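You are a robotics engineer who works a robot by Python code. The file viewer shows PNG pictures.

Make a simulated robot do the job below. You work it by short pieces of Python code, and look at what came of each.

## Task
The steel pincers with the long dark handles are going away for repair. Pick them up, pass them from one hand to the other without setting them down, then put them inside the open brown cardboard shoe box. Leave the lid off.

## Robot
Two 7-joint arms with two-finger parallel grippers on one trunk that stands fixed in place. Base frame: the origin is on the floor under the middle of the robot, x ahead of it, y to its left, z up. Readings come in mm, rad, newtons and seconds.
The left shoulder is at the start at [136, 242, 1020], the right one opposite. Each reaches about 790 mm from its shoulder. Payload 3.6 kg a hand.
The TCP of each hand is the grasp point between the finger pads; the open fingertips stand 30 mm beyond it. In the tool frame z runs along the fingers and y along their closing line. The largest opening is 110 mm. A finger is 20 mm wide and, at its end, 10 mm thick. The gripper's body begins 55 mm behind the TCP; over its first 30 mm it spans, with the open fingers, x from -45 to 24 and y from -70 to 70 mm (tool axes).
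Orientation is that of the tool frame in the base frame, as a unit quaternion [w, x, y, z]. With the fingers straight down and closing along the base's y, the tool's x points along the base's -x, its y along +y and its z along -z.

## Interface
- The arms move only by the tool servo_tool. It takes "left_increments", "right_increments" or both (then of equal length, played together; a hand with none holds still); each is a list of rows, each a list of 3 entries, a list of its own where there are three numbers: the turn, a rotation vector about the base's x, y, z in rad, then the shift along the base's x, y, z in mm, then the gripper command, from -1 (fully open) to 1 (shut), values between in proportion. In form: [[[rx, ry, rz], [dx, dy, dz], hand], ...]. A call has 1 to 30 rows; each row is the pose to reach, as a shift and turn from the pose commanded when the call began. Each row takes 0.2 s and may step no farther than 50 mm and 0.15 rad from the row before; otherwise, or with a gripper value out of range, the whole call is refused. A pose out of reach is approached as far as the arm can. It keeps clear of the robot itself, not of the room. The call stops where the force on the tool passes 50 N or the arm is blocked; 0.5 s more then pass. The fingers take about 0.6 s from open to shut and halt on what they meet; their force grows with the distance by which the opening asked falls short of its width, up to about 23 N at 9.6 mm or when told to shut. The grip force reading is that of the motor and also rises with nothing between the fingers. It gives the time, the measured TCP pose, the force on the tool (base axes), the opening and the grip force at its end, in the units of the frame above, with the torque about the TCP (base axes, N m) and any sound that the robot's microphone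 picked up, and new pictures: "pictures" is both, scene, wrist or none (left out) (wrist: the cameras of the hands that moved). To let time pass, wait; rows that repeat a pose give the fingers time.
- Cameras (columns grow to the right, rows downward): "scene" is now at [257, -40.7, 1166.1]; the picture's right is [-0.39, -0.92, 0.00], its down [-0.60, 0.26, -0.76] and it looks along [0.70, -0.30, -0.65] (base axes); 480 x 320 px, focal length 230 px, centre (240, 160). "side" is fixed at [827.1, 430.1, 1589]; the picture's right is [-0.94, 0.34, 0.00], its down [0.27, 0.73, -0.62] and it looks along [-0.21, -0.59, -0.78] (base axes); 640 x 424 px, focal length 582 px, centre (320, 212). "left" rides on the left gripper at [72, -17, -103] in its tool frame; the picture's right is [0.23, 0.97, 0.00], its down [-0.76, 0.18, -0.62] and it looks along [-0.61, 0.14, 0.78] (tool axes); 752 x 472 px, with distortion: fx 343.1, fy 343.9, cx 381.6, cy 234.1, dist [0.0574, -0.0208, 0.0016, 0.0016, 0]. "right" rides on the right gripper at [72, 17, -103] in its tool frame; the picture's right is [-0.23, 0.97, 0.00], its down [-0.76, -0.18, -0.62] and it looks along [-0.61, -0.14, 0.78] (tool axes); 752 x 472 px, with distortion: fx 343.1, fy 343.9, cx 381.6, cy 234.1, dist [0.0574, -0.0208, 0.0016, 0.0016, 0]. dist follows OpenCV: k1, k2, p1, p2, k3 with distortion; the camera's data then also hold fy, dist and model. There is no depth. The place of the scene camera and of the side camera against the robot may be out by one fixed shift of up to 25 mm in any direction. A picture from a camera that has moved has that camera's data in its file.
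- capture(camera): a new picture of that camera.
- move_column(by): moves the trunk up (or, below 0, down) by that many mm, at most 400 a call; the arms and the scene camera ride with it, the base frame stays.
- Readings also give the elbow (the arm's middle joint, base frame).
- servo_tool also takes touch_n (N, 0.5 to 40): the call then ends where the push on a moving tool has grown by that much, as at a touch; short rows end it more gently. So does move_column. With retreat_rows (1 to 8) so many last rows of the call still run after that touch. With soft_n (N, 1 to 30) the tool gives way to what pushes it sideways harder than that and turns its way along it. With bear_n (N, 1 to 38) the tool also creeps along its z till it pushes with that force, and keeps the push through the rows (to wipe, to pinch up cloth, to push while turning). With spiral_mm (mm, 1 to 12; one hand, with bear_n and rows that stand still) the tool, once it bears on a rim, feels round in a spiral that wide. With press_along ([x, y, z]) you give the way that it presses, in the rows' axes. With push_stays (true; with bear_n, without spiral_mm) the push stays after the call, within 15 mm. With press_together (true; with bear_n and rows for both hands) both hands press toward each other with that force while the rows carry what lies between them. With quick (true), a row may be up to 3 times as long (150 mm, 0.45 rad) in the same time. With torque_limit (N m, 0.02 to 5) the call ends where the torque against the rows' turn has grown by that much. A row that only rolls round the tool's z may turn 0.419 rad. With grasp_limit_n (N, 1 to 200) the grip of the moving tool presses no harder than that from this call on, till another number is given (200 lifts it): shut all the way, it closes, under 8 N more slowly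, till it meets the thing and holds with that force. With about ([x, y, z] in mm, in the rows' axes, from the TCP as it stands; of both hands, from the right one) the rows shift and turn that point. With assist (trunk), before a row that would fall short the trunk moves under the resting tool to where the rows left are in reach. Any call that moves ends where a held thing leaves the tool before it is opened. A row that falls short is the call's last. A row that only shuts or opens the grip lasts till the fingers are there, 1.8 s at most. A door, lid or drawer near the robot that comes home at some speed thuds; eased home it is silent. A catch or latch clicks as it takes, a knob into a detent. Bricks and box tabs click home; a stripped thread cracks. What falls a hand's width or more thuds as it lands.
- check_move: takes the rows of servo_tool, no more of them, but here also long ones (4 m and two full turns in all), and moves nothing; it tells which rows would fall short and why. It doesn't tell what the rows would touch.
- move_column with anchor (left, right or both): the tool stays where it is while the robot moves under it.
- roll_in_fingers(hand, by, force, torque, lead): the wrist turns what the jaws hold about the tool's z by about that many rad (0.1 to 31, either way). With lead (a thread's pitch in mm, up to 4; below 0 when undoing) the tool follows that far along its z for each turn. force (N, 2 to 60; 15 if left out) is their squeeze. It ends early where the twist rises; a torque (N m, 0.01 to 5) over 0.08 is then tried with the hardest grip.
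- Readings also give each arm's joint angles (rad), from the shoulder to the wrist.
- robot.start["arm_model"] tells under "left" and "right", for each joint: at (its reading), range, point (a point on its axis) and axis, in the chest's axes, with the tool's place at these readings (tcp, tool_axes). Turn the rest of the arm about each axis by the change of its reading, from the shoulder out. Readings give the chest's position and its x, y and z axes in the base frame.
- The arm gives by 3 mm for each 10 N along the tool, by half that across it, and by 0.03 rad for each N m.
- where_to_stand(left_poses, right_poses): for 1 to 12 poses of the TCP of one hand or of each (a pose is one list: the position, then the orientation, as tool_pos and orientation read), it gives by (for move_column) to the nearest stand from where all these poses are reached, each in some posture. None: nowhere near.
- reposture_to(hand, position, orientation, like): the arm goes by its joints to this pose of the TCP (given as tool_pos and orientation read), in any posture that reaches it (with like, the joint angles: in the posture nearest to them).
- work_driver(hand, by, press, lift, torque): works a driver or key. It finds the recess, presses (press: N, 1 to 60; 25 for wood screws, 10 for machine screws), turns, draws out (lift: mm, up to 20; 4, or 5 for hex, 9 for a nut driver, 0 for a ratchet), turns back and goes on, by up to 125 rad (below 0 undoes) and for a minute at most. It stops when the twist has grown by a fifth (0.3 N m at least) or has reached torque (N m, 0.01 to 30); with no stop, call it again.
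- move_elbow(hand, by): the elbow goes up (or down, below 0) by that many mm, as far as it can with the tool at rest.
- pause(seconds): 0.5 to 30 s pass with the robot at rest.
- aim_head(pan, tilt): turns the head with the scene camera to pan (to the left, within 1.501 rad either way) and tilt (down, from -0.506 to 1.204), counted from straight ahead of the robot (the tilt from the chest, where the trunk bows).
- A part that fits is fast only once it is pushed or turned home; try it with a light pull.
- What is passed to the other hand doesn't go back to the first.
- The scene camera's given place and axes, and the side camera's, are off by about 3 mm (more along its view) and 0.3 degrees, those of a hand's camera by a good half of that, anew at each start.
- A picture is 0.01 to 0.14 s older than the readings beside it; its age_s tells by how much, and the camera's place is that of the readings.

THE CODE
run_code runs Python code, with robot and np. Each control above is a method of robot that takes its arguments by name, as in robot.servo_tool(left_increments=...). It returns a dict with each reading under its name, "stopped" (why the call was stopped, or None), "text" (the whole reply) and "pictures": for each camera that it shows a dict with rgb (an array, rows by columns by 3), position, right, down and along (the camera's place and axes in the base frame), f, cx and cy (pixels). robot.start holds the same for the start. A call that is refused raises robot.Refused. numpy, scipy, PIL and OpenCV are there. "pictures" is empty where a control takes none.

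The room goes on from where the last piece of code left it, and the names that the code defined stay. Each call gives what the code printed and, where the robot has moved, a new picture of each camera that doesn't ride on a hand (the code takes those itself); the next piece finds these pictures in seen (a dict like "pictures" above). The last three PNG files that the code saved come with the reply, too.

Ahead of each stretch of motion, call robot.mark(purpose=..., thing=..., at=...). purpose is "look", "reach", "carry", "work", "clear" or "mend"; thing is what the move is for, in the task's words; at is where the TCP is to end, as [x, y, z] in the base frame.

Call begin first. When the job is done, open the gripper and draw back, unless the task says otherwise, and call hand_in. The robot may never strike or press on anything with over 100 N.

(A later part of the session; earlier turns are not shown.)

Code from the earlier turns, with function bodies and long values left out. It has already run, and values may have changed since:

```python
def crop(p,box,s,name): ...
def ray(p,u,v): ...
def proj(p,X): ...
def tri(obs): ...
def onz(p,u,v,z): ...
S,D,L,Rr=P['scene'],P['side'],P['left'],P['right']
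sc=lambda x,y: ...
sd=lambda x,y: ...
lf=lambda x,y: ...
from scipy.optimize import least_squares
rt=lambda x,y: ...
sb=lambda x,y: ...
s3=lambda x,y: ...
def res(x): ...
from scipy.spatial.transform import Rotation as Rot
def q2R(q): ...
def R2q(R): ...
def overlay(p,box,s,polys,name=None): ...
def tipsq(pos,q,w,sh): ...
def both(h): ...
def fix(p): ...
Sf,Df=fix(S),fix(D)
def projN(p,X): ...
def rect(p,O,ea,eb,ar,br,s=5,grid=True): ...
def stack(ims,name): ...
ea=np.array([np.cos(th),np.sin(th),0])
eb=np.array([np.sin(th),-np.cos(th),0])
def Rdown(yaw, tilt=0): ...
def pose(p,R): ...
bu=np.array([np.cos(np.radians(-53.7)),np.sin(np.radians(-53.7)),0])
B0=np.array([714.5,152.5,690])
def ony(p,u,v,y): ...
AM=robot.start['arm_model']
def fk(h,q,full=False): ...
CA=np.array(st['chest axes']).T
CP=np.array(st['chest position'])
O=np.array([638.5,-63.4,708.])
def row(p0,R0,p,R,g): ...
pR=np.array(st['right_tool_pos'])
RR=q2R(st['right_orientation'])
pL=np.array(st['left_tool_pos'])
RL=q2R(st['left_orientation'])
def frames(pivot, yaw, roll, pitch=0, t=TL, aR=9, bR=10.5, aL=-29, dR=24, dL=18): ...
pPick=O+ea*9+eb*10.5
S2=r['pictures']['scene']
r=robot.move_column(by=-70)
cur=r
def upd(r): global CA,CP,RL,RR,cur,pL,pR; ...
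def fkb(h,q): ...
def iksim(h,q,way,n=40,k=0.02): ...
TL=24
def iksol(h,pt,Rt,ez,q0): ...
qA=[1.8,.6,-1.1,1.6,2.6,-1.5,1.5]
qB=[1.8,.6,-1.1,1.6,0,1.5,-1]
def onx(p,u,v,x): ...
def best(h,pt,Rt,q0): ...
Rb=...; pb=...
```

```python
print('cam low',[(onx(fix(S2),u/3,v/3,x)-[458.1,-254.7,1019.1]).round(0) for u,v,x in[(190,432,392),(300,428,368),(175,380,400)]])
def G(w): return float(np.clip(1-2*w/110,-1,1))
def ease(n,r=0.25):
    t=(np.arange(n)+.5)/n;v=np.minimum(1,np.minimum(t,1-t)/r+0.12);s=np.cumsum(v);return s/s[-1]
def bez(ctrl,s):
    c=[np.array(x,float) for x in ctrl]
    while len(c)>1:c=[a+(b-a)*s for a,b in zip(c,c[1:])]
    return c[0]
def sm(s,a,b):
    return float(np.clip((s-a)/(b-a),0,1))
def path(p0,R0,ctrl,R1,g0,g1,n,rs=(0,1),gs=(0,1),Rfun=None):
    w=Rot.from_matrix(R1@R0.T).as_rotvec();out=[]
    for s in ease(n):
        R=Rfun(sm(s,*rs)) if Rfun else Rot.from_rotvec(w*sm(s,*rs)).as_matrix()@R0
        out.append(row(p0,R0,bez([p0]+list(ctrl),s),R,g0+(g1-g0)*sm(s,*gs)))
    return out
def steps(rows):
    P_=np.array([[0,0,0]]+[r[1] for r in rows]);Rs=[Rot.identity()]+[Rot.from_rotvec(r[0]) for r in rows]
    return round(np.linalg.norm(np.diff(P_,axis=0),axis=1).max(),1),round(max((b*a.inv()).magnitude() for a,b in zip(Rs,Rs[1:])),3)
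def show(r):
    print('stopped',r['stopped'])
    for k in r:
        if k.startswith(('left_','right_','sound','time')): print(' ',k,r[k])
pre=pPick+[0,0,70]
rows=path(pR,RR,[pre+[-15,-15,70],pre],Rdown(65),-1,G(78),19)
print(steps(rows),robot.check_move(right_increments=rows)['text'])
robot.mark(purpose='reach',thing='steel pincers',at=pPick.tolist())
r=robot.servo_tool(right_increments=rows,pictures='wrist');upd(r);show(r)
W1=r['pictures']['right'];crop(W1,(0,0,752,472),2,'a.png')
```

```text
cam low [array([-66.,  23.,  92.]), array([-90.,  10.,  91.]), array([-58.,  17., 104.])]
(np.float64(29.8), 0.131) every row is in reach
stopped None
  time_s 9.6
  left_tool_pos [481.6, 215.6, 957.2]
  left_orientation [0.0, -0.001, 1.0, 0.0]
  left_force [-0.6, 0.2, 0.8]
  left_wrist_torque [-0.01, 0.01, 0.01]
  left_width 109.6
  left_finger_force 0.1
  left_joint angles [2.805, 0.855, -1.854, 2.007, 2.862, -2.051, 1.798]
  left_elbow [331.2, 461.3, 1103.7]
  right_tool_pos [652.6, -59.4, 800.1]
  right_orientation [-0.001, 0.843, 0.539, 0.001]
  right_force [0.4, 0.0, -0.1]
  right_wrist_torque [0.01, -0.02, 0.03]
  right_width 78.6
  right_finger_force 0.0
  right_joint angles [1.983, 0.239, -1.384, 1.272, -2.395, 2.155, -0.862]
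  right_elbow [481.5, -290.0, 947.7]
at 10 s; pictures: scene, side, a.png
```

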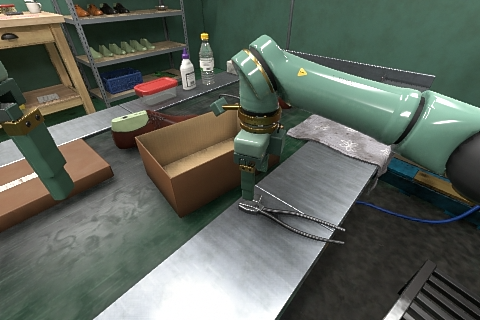

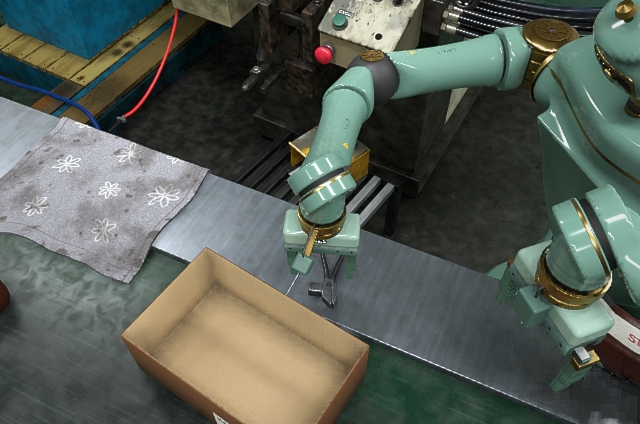

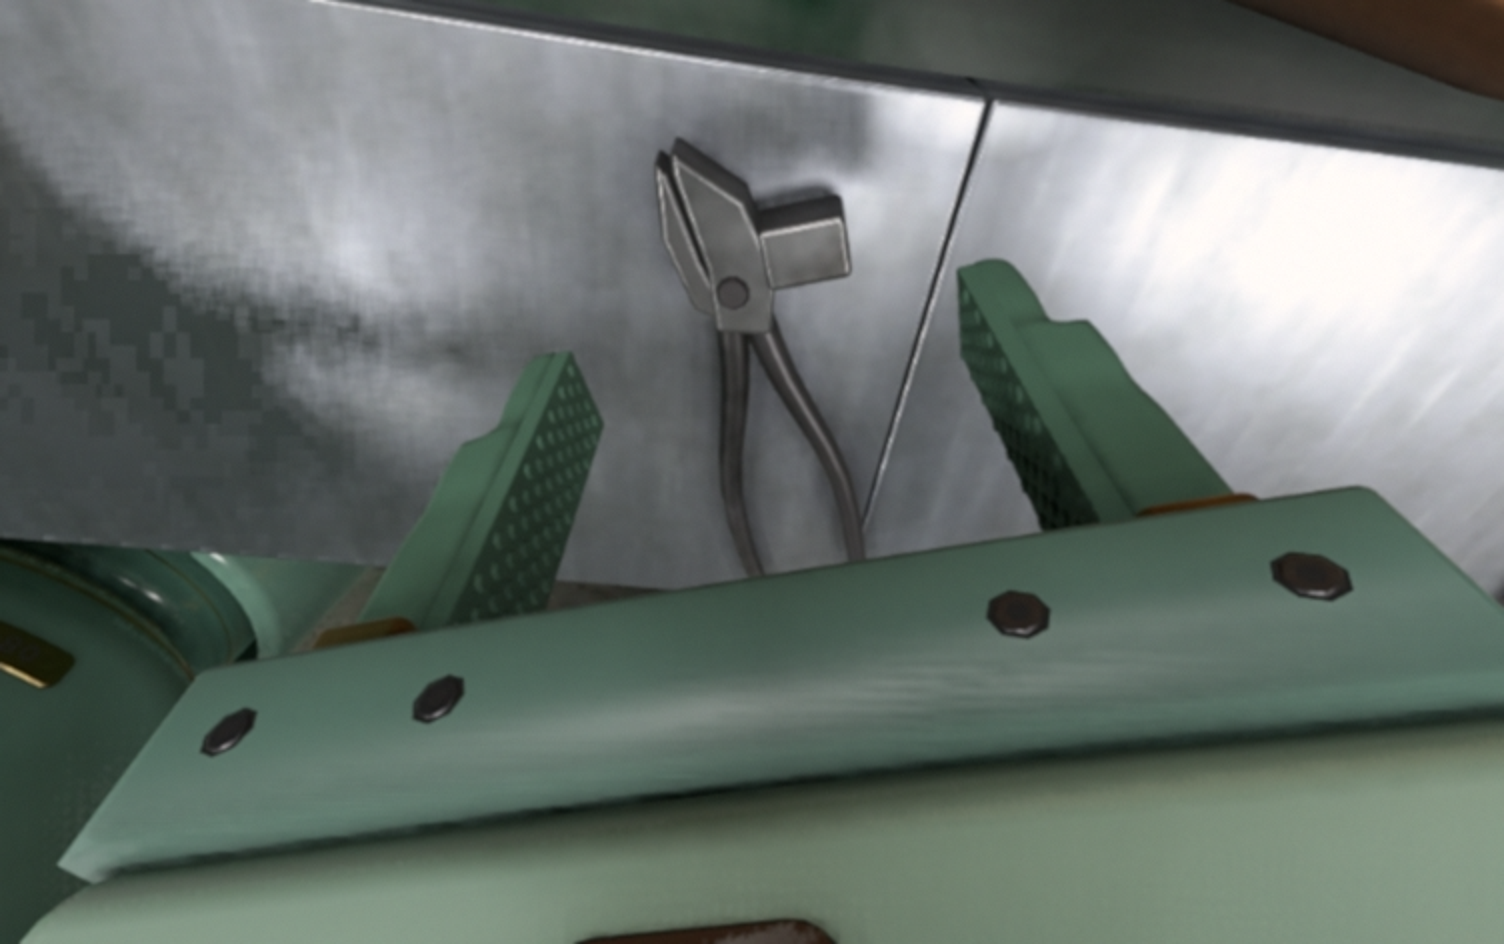

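```python
w1=lambda x,y:(W1,x/2-.5,y/2-.5)
fx=lambda o:((Sf if o[0] is S else Df if o[0] is D else o[0]),o[1]-.5,o[2]-.5)
print('pivot',tri([w1(733,292),fx(lf(780,765))]),tri([w1(733,292),fx(lf(780,765)),fx(sd(390,716)),fx(sc(348,326))]))
print('block rear outer',tri([w1(850,272),fx(lf(727,880))]), 'front outer',tri([w1(842,218),fx(lf(808,925))]))
print('seam inner',tri([w1(989,99),fx(sc(325,143))]))
# seam line as planes
def plane(p,a,b):
    o,d1=ray(p,*a);_,d2=ray(p,*b);n=np.cross(d1,d2);n/=np.linalg.norm(n);return n,n@o
n1,c1=plane(L,(300/6-.5,587/6-.5),(868/6-.5,1066/6-.5))
n3,c3=plane(Rr,(400+266/7-.5,90+346/7-.5),(400+1000/7-.5,90+812/7-.5))
for uv in[(989,99),(866,522)]:
    o,d=ray(*w1(*uv));print(o+d*(c1-n1@o)/(n1@d),o+d*(c3-n3@o)/(n3@d))
stack([rect(W1,[638.5,-63.4,716.5],ea,eb,(-110,50),(-35,45),8),rect(W1,[638.5,-63.4,708],ea,eb,(-110,50),(-35,45),8)],'a.png')
overlay(W1,(200,40,560,300),4,[(t,'red') for t in tipsq(pR,cur['right_orientation'],cur['right_width'],0)],'b.png')
```

```text
pivot (array([639.7, -63.2, 716.6]), [1.1, 1.1]) (array([639. , -62.9, 716.9]), [1.5, 1.1, 1.2, 1.4])
block rear outer (array([669.5, -79.6, 715.5]), [1.3, 1.3]) front outer (array([676.2, -65.2, 716.2]), [1.2, 1.2])
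seam inner (array([722.8, -70.6, 693.3]), [0.6, 0.6])
[721.56323539 -66.90558839 702.55050805] [719.08184999 -59.63720312 724.92518223]
[ 614.19553844 -177.51146447  698.59298187] [ 640.27806866 -123.47391739  761.68086179]
at 10 s; pictures: a.png, b.png
```

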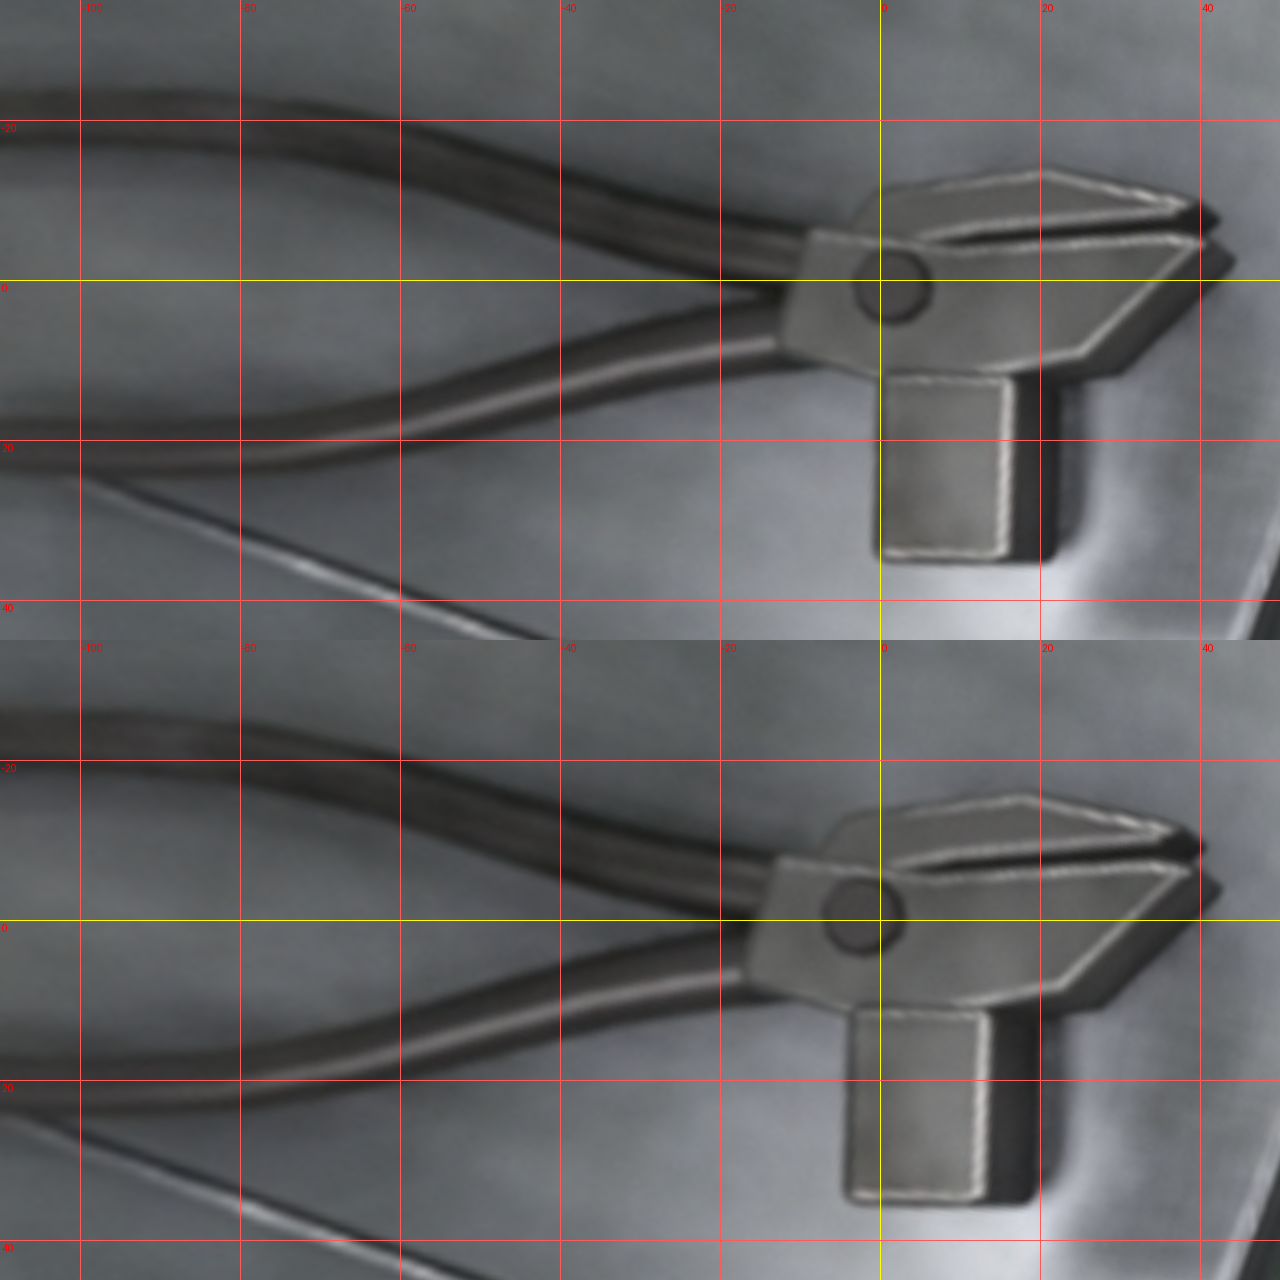

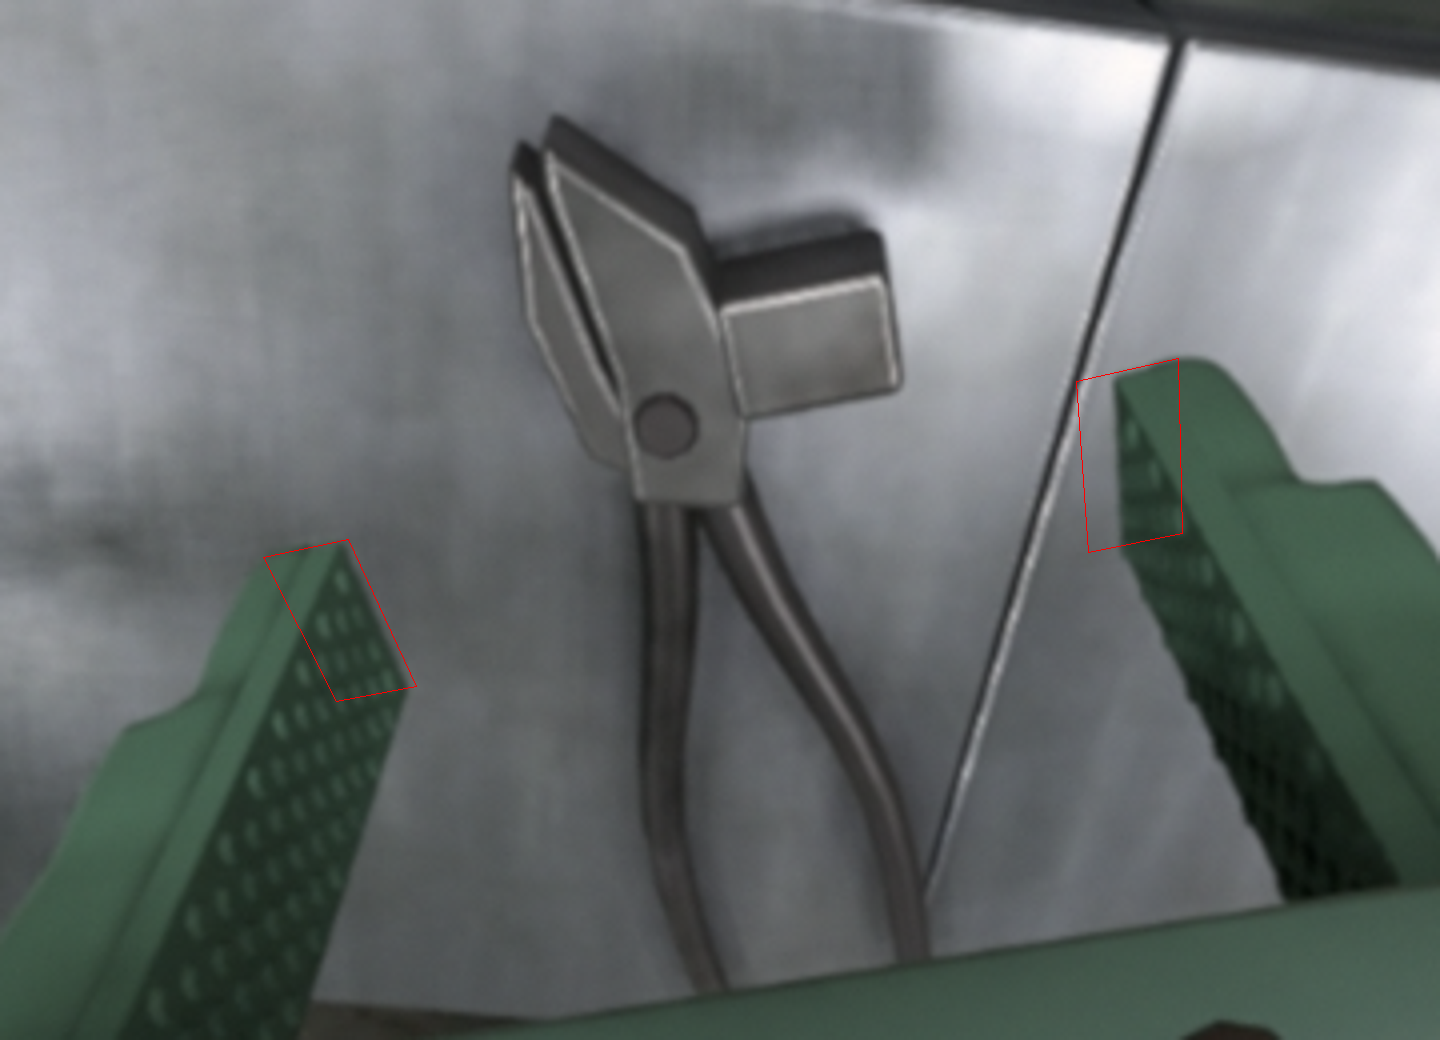

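```python
pPick=O+ea*7+eb*9.7;pPick[2]=732.7
rows=path(pR,RR,[pPick],Rdown(65),G(78),G(64),6)
last=rows[-1]
rows+=[[last[0],last[1],g] for g in(G(52),G(42),1,1)]
robot.mark(purpose='reach',thing='steel pincers',at=pPick.tolist())
r=robot.servo_tool(right_increments=rows,pictures='wrist');upd(r);show(r)
W2=r['pictures']['right'];crop(W2,(150,40,600,330),3,'a.png')
```

```text
stopped None
  time_s 12.3
  left_tool_pos [481.7, 215.7, 957.2]
  left_orientation [0.0, -0.001, 1.0, 0.0]
  left_force [-0.3, -0.1, -0.3]
  left_mean force [-0.22, -0.14, 0.03]
  left_wrist_torque [0.01, -0.01, -0.02]
  left_width 109.6
  left_finger_force 0.0
  left_joint angles [2.805, 0.855, -1.854, 2.007, 2.862, -2.051, 1.798]
  left_elbow [331.2, 461.3, 1103.7]
  right_tool_pos [651.4, -61.2, 734.4]
  right_orientation [-0.001, 0.844, 0.536, -0.001]
  right_force [1.6, 0.9, 0.7]
  right_mean force [0.44, 0.38, 0.04]
  right_wrist_torque [0.01, -0.06, 0.01]
  right_width 49.3
  right_finger_force 22.9
  right_joint angles [1.852, 0.253, -1.401, 1.299, -2.429, 2.035, -0.787]
  right_elbow [478.2, -289.9, 901.4]
at 12 s; pictures: scene, side, a.png
```

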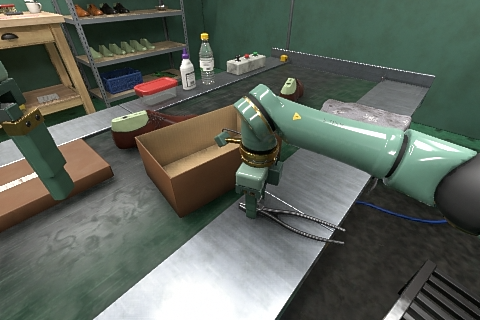

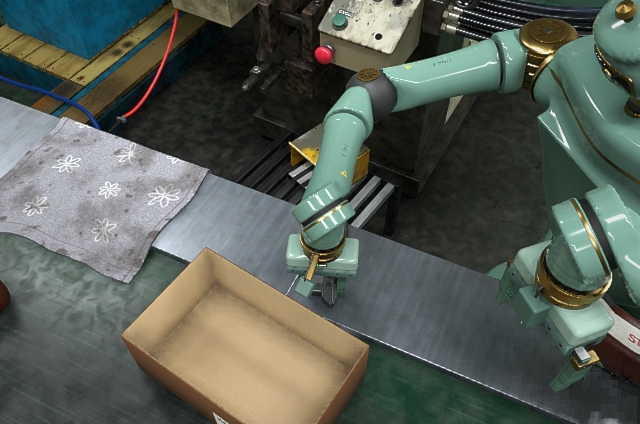

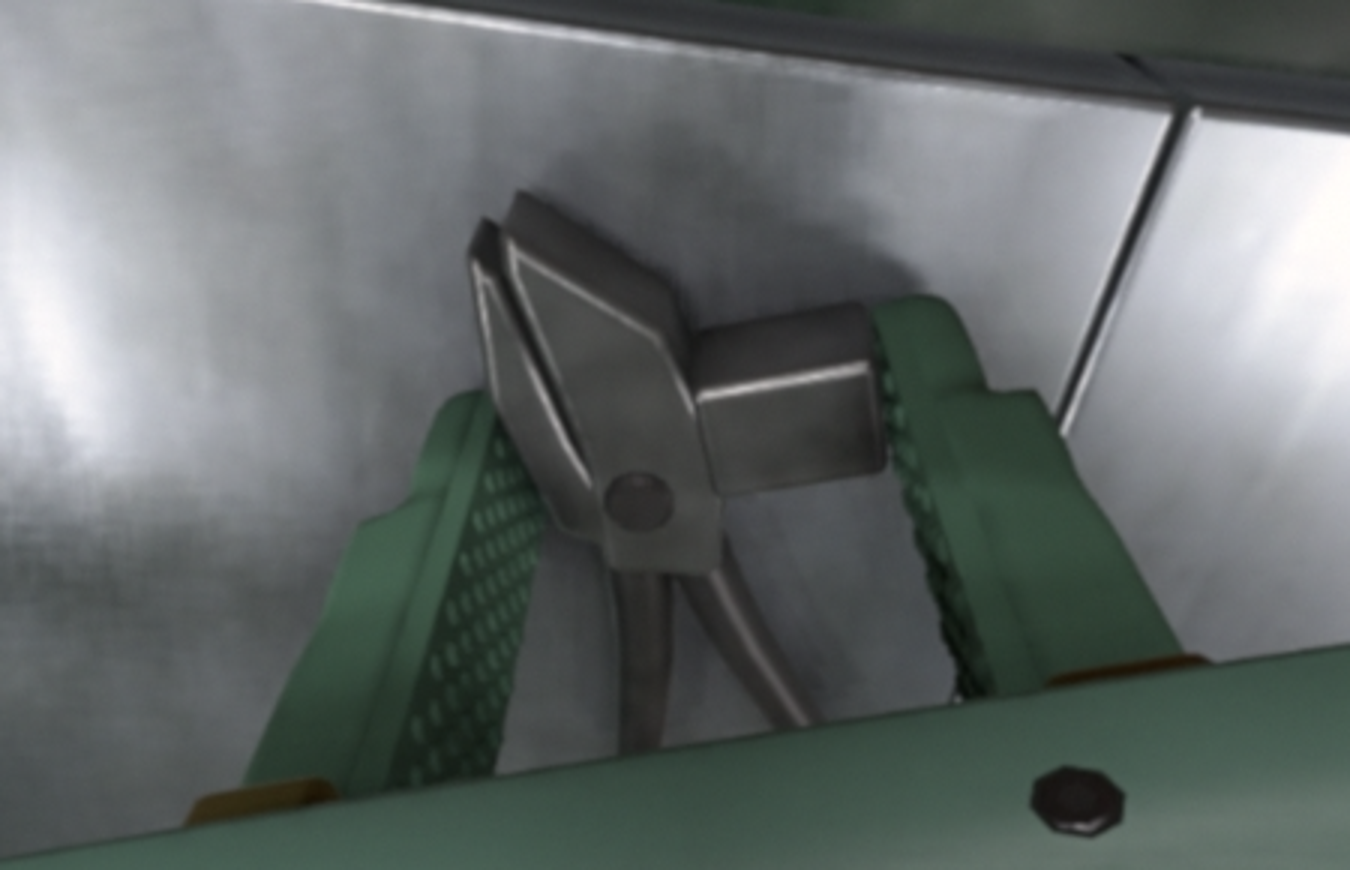

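```python
# pincers in right tool frame
Mp=np.column_stack([ea,eb,[0,0,-1.]]);Op=np.array([639.0,-62.9,708.6])
inR_p=RR.T@(Op-pR);inR_M=RR.T@Mp;print(inR_p.round(1),inR_M.round(3))
TL=26.
_,HR,_,_=frames(np.zeros(3),22,106,16,TL)
PIV=np.array([560,-20,990.]);hR=PIV-HR@inR_p
def leftgrasp(Op,M,aL=-29,dL=18,b=0,t=None):
    a,bb,n=M.T;tt=np.radians(TL if t is None else t)
    zL=-n*np.cos(tt)-a*np.sin(tt);xL=-a*np.cos(tt)+n*np.sin(tt)
    return Op+a*aL+bb*b-zL*dL,np.column_stack([xL,np.cross(zL,xL),zL])
hL,HL=leftgrasp(PIV,HR@inR_M);preL=hL-HL[:,2]*65
print(hR.round(),HR.round(2),hL.round(),preL.round(),HL.round(2),sep='\n')
wL=Rot.from_matrix(HL@RL.T).as_rotvec();print(np.linalg.norm(wL),Rot.from_matrix(HR@RR.T).magnitude())
midL=pL+(preL-pL)*0.5+[0,0,10];midRL=Rot.from_rotvec(wL*0.5).as_matrix()@RL
up=pR+[-8,-4,85]
Rb=Rdown(-59,TL);pb=B0+bu*122+[0,0,14]-Rb[:,2]*18
c=robot.check_move(right_increments=[row(pR,RR,up,RR,1)]+[row(pR,RR,hR,HR,1)]*2+[row(pR,RR,hR-HR[:,2]*70,HR,0)]+[row(pR,RR,[560,-270,980],Rdown(30),0)]*2,
  left_increments=[row(pL,RL,midL,midRL,0),row(pL,RL,preL,HL,0),row(pL,RL,hL,HL,0),row(pL,RL,hL,HL,0),row(pL,RL,pb+[0,0,130],Rb,0),row(pL,RL,pb,Rb,0)])
print(c)
rr=path(pR,RR,[pR+[0,0,45],up],RR,1,1,8);ll=path(pL,RL,[midL],midRL,-1,G(85),8)
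print(steps(rr),steps(ll),robot.check_move(right_increments=rr,left_increments=ll)['text'])
```

```text
[ -6.8 -10.4  25.8] [[ 1.     0.003  0.001]
 [-0.003  1.     0.003]
 [-0.001 -0.003  1.   ]]
[579. -36. 975.]
[[ 0.89  0.14 -0.43]
 [ 0.36  0.35  0.86]
 [ 0.28 -0.92  0.26]]
[534. -14. 988.]
[ 535.   47. 1012.]
[[-0.99  0.15 -0.  ]
 [ 0.06  0.35 -0.93]
 [-0.13 -0.92 -0.36]]
1.2131060781574332 1.8639497490598582
{'stopped': None, 'text': 'every row is in reach', 'every row is in reach': '', 'pictures': {}}
(np.float64(13.5), 0.0) (np.float64(14.8), 0.094) every row is in reach
at 12 s; pictures: scene, side
```

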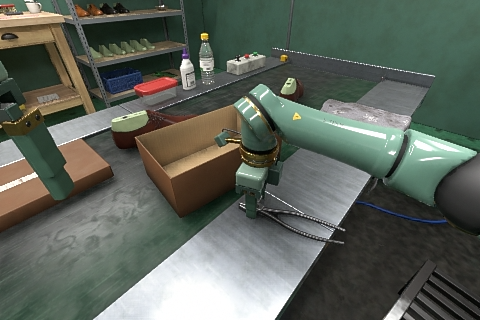

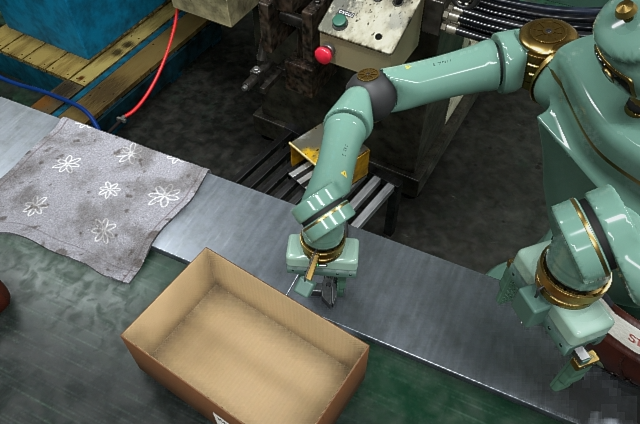

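```python
robot.mark(purpose='carry',thing='steel pincers',at=hR.tolist())
r=robot.servo_tool(right_increments=rr,left_increments=ll,pictures='wrist');upd(r);show(r)
W3=r['pictures']['right'];crop(W3,(150,40,600,330),3,'a.png')
```

```text
stopped None
  time_s 15.2
  left_tool_pos [507.0, 130.1, 994.8]
  left_orientation [0.021, 0.031, 0.954, -0.297]
  left_force [-0.2, -0.4, -0.5]
  left_wrist_torque [0.03, -0.03, -0.02]
  left_width 84.9
  left_finger_force 0.0
  left_joint angles [2.48, 0.899, -1.473, 1.927, 2.74, -1.593, 1.538]
  left_elbow [361.6, 467.0, 1048.8]
  right_tool_pos [643.1, -63.9, 817.1]
  right_orientation [0.0, 0.845, 0.535, -0.002]
  right_force [1.0, -0.9, -2.8]
  right_wrist_torque [-0.06, -0.03, 0.0]
  right_width 49.0
  right_finger_force 21.8
  right_joint angles [2.009, 0.265, -1.374, 1.328, -2.396, 2.208, -0.852]
  right_elbow [475.5, -294.1, 956.1]
at 15 s; pictures: scene, side, a.png
```

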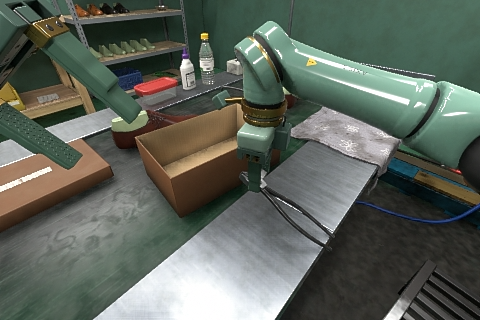

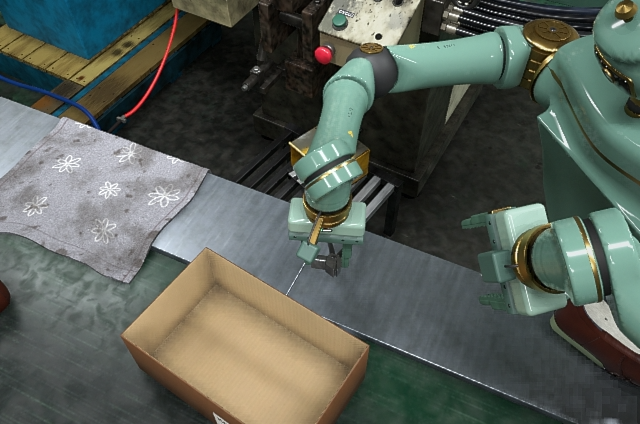

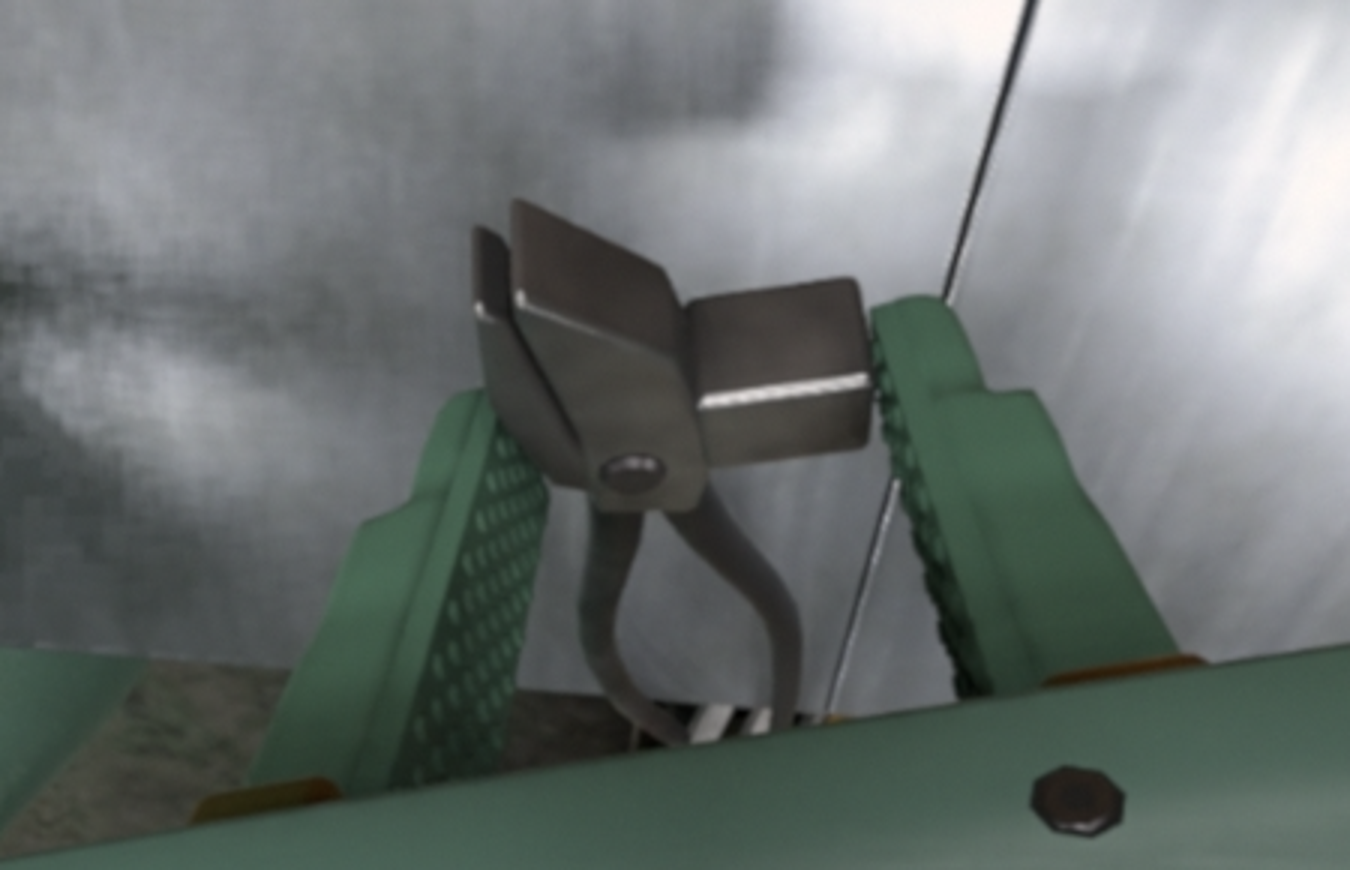

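```python
# outline model in pincers frame (a to head, b to block, n away from the first hand); origin pivot, mid plane
hA=np.array([[-13,-4.6],[-22,-5.8],[-32,-8.6],[-42,-12],[-52,-15.3],[-62,-18.2],[-72,-20.6],[-82,-22.2],[-100,-23.2],[-120,-22.8],[-140,-21],[-160,-18.6],[-175,-16.3]])
hB=np.array([[-16,5],[-22,5.6],[-32,7.7],[-42,10.8],[-52,14],[-62,16.9],[-72,19.1],[-82,20.2],[-100,20.4],[-120,19.5],[-140,17.8],[-160,15.5],[-175,14]])
jaw1=np.array([[-9.7,-7],[9,-4.3],[36,-6.3],[39.5,-5.5],[24.3,8.5],[12,11],[-1.5,11.3],[-14,8],[-9.7,-7]])
jaw2=np.array([[-5.5,-7.5],[-1,-12.3],[19.5,-14.4],[37,-10.3],[35,-9],[4,-5.8]])
blk=np.array([[-1.7,11.3],[15.3,11.3],[15,34],[-1.9,34],[-1.7,11.3]])
def model(Op,M):
    T=lambda ab,n:[Op+M@np.array([a,b,n]) for a,b in ab]
    return [(T(hA,0),'cyan'),(T(hB,0),'cyan'),(T(jaw1,-8),'red'),(T(jaw2,-7),'red'),(T(blk,-8),'red'),(T(jaw1,8),'yellow'),(T(jaw2,7),'yellow'),(T(blk,8),'yellow')]
def fitpose(obs,Op0,M0):
    def f(x):
        M=Rot.from_rotvec(x[3:]).as_matrix()@M0
        return np.concatenate([(proj(p,Op0+x[:3]+M@np.array(m,float))-[u,v])*w for p,u,v,m,w in obs])
    s=least_squares(f,np.zeros(6));return Op0+s.x[:3],Rot.from_rotvec(s.x[3:]).as_matrix()@M0,s.fun.round(1)
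S3=fix(robot.capture(camera='scene')['pictures']['scene']);D3=fix(robot.capture(camera='side')['pictures']['side'])
w3=lambda x,y:(W3,150+x/3-.5,40+y/3-.5)
obs=[(*w3(632,470),(0,0,-8.5),1),(*w3(520,298),(39.5,-5.5,-8),1),(*w3(515,200),(39.5,-5.5,8),1),(*w3(866,380),(15,34,-8),1),(*w3(856,277),(15,34,8),1),(*w3(868,445),(-1.9,34,-8),1),(*w3(600,511),(-9.7,-7,-8),1),(*w3(695,510),(-14,8,-8),1),
(S3,333,233,(-175,14,0),1),(S3,331,249,(-175,-16.3,0),1)]
Op3,M3,e=fitpose(obs,pR+RR@inR_p,RR@inR_M);print(Op3.round(1),M3.round(2),e,(RR.T@(Op3-pR)).round(1),Rot.from_matrix(RR.T@M3).as_rotvec(degrees=True).round(1))
print('ends',Op3+M3@[-175,14,0],Op3+M3@[-175,-16,0],Op3+M3@[-150,-20,0],Op3+M3@[-160,15,0])
overlay(W3,(250,70,520,300),4,model(Op3,M3),'a.png');overlay(S3,(220,140,360,270),8,model(Op3,M3),'b.png');crop(S3,(220,140,360,270),8,'c.png')
```

```text
[633.2 -60.7 786.1] [[ 0.44  0.87  0.23]
 [ 0.77 -0.49  0.41]
 [ 0.47 -0.01 -0.88]] [ 0.4  1.4 -1.2  1.8 -0.  -2.6  1.1 -0.5 -1.1  0.8 -0.3  0.2  0.2 -1.
  1.6 -0.7  1.2  2.6  0.6 -0.4] [ -1.2 -10.3  31. ] [-0.8 28.1  4.2]
ends [ 568.68183648 -201.94316995  704.19880938] [ 542.57970617 -187.15655286  704.38521828] [ 550.05549113 -165.99210199  716.09754762] [ 576.12554889 -190.92031603  711.20508065]
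at 15 s; pictures: a.png, b.png, c.png
```

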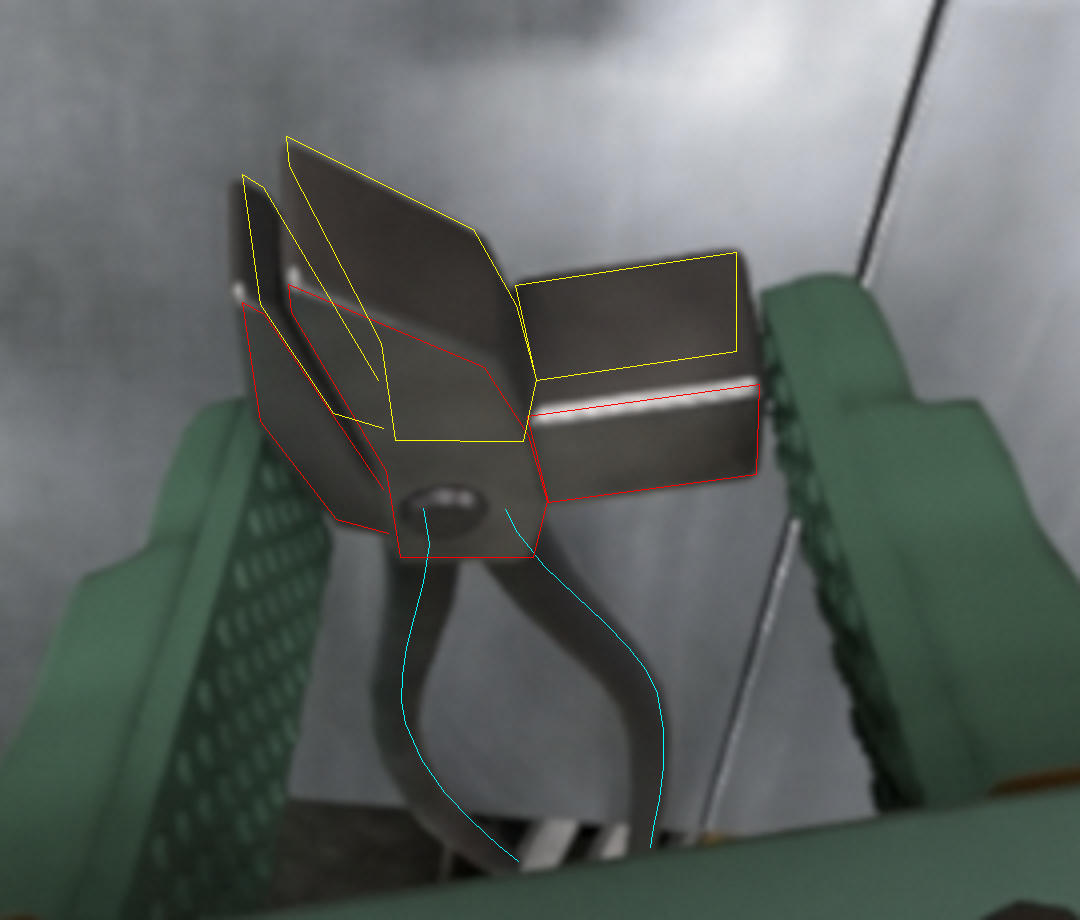

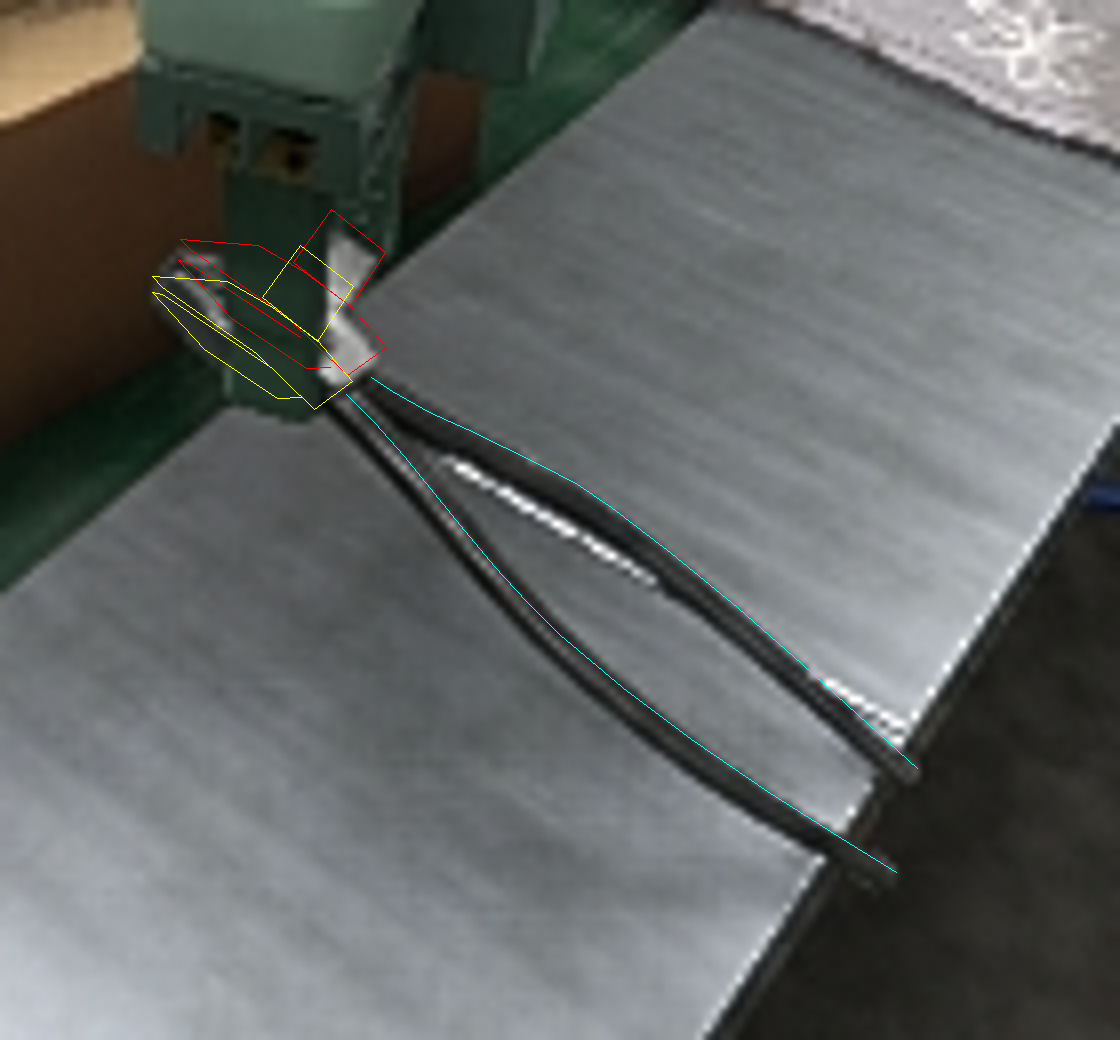

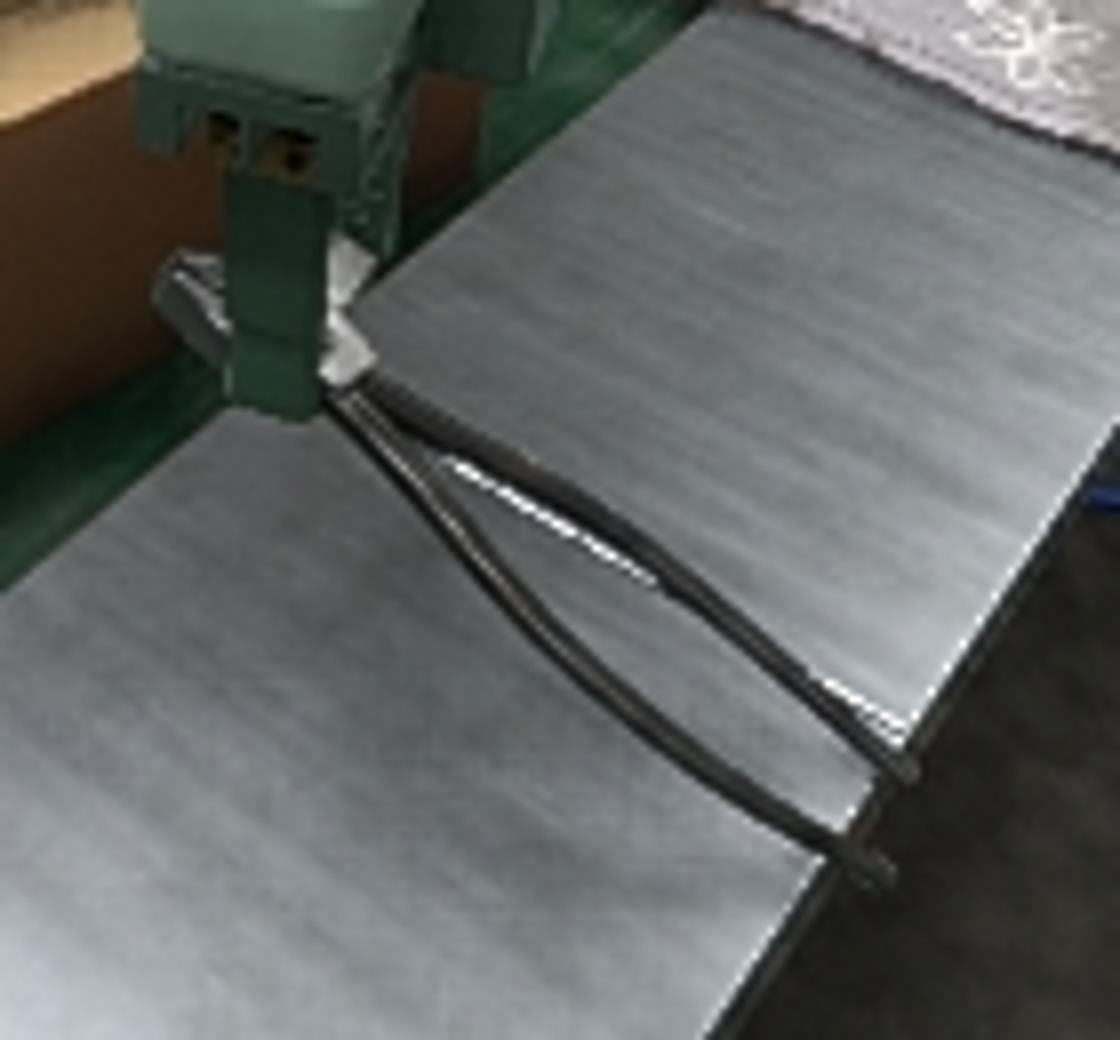

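```python
c=robot.capture(camera='right');print([k for k in c]);print(c['text'])
w2=lambda x,y:(W2,150+x/3-.5,40+y/3-.5)
pR2=np.array([651.4,-61.2,734.4]);RR2=q2R([-0.001,0.844,0.536,-0.001])
obs=[(*w2(638,501),(0,0,-8.5),1),(*w2(514,252),(39.5,-5.5,-8),1),(*w2(520,191),(39.5,-5.5,8),1),(*w2(868,368),(15,34,-8),1),(*w2(862,302),(15,34,8),1),(*w2(884,468),(-1.9,34,-8),1),(*w2(610,570),(-9.7,-7,-8),1),(*w2(715,573),(-14,8,-8),1),(*w2(703,400),(15.3,11.3,-8),1)]
Op2,M2,e=fitpose(obs,pR2+RR2@inR_p,RR2@inR_M);print(Op2.round(1),e,(RR2.T@(Op2-pR2)).round(1),Rot.from_matrix(RR2.T@M2).as_rotvec(degrees=True).round(1))
obs=[(*w3(632,470),(0,0,-8.5),1),(*w3(520,298),(39.5,-5.5,-8),1),(*w3(515,200),(39.5,-5.5,8),1),(*w3(866,380),(15,34,-8),1),(*w3(856,277),(15,34,8),1),(*w3(868,445),(-1.9,34,-8),1),(*w3(600,511),(-9.7,-7,-8),1),(*w3(695,510),(-14,8,-8),1),(*w3(702,402),(15.3,11.3,-8),1)]
Opb,Mb,e=fitpose(obs,Op3,M3);print(e,(RR.T@(Opb-pR)).round(1),Rot.from_matrix(RR.T@Mb).as_rotvec(degrees=True).round(1))
print('pivot tri',tri([w1(733,292),w2(638,501)]))
crop(D3,(290,190,390,300),9,'a.png')
```

```text
['stopped', 'text', 'taken', 'pictures']
taken
[640.7 -61.9 710.9] [ 0.9  2.5 -0.8 -0.5  0.8  0.4  2.4 -0.6 -2.1  0.6  0.3  1.1 -0.1 -1.6
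  0.1 -1.6 -1.6 -0.2] [-5.2 -9.4 23.6] [1.3 5.1 1.6]
[ 0.5  1.6  0.   1.5  0.8 -2.4  1.1 -0.8 -1.5  1.  -0.6  0.1  0.2 -0.6
  1.4 -0.4 -1.8  0.1] [ -1.6 -10.4  31.3] [-0.  27.7  4.5]
pivot tri (array([641.5, -60.9, 720.4]), [0.1, 0.1])
at 15 s; pictures: a.png
```

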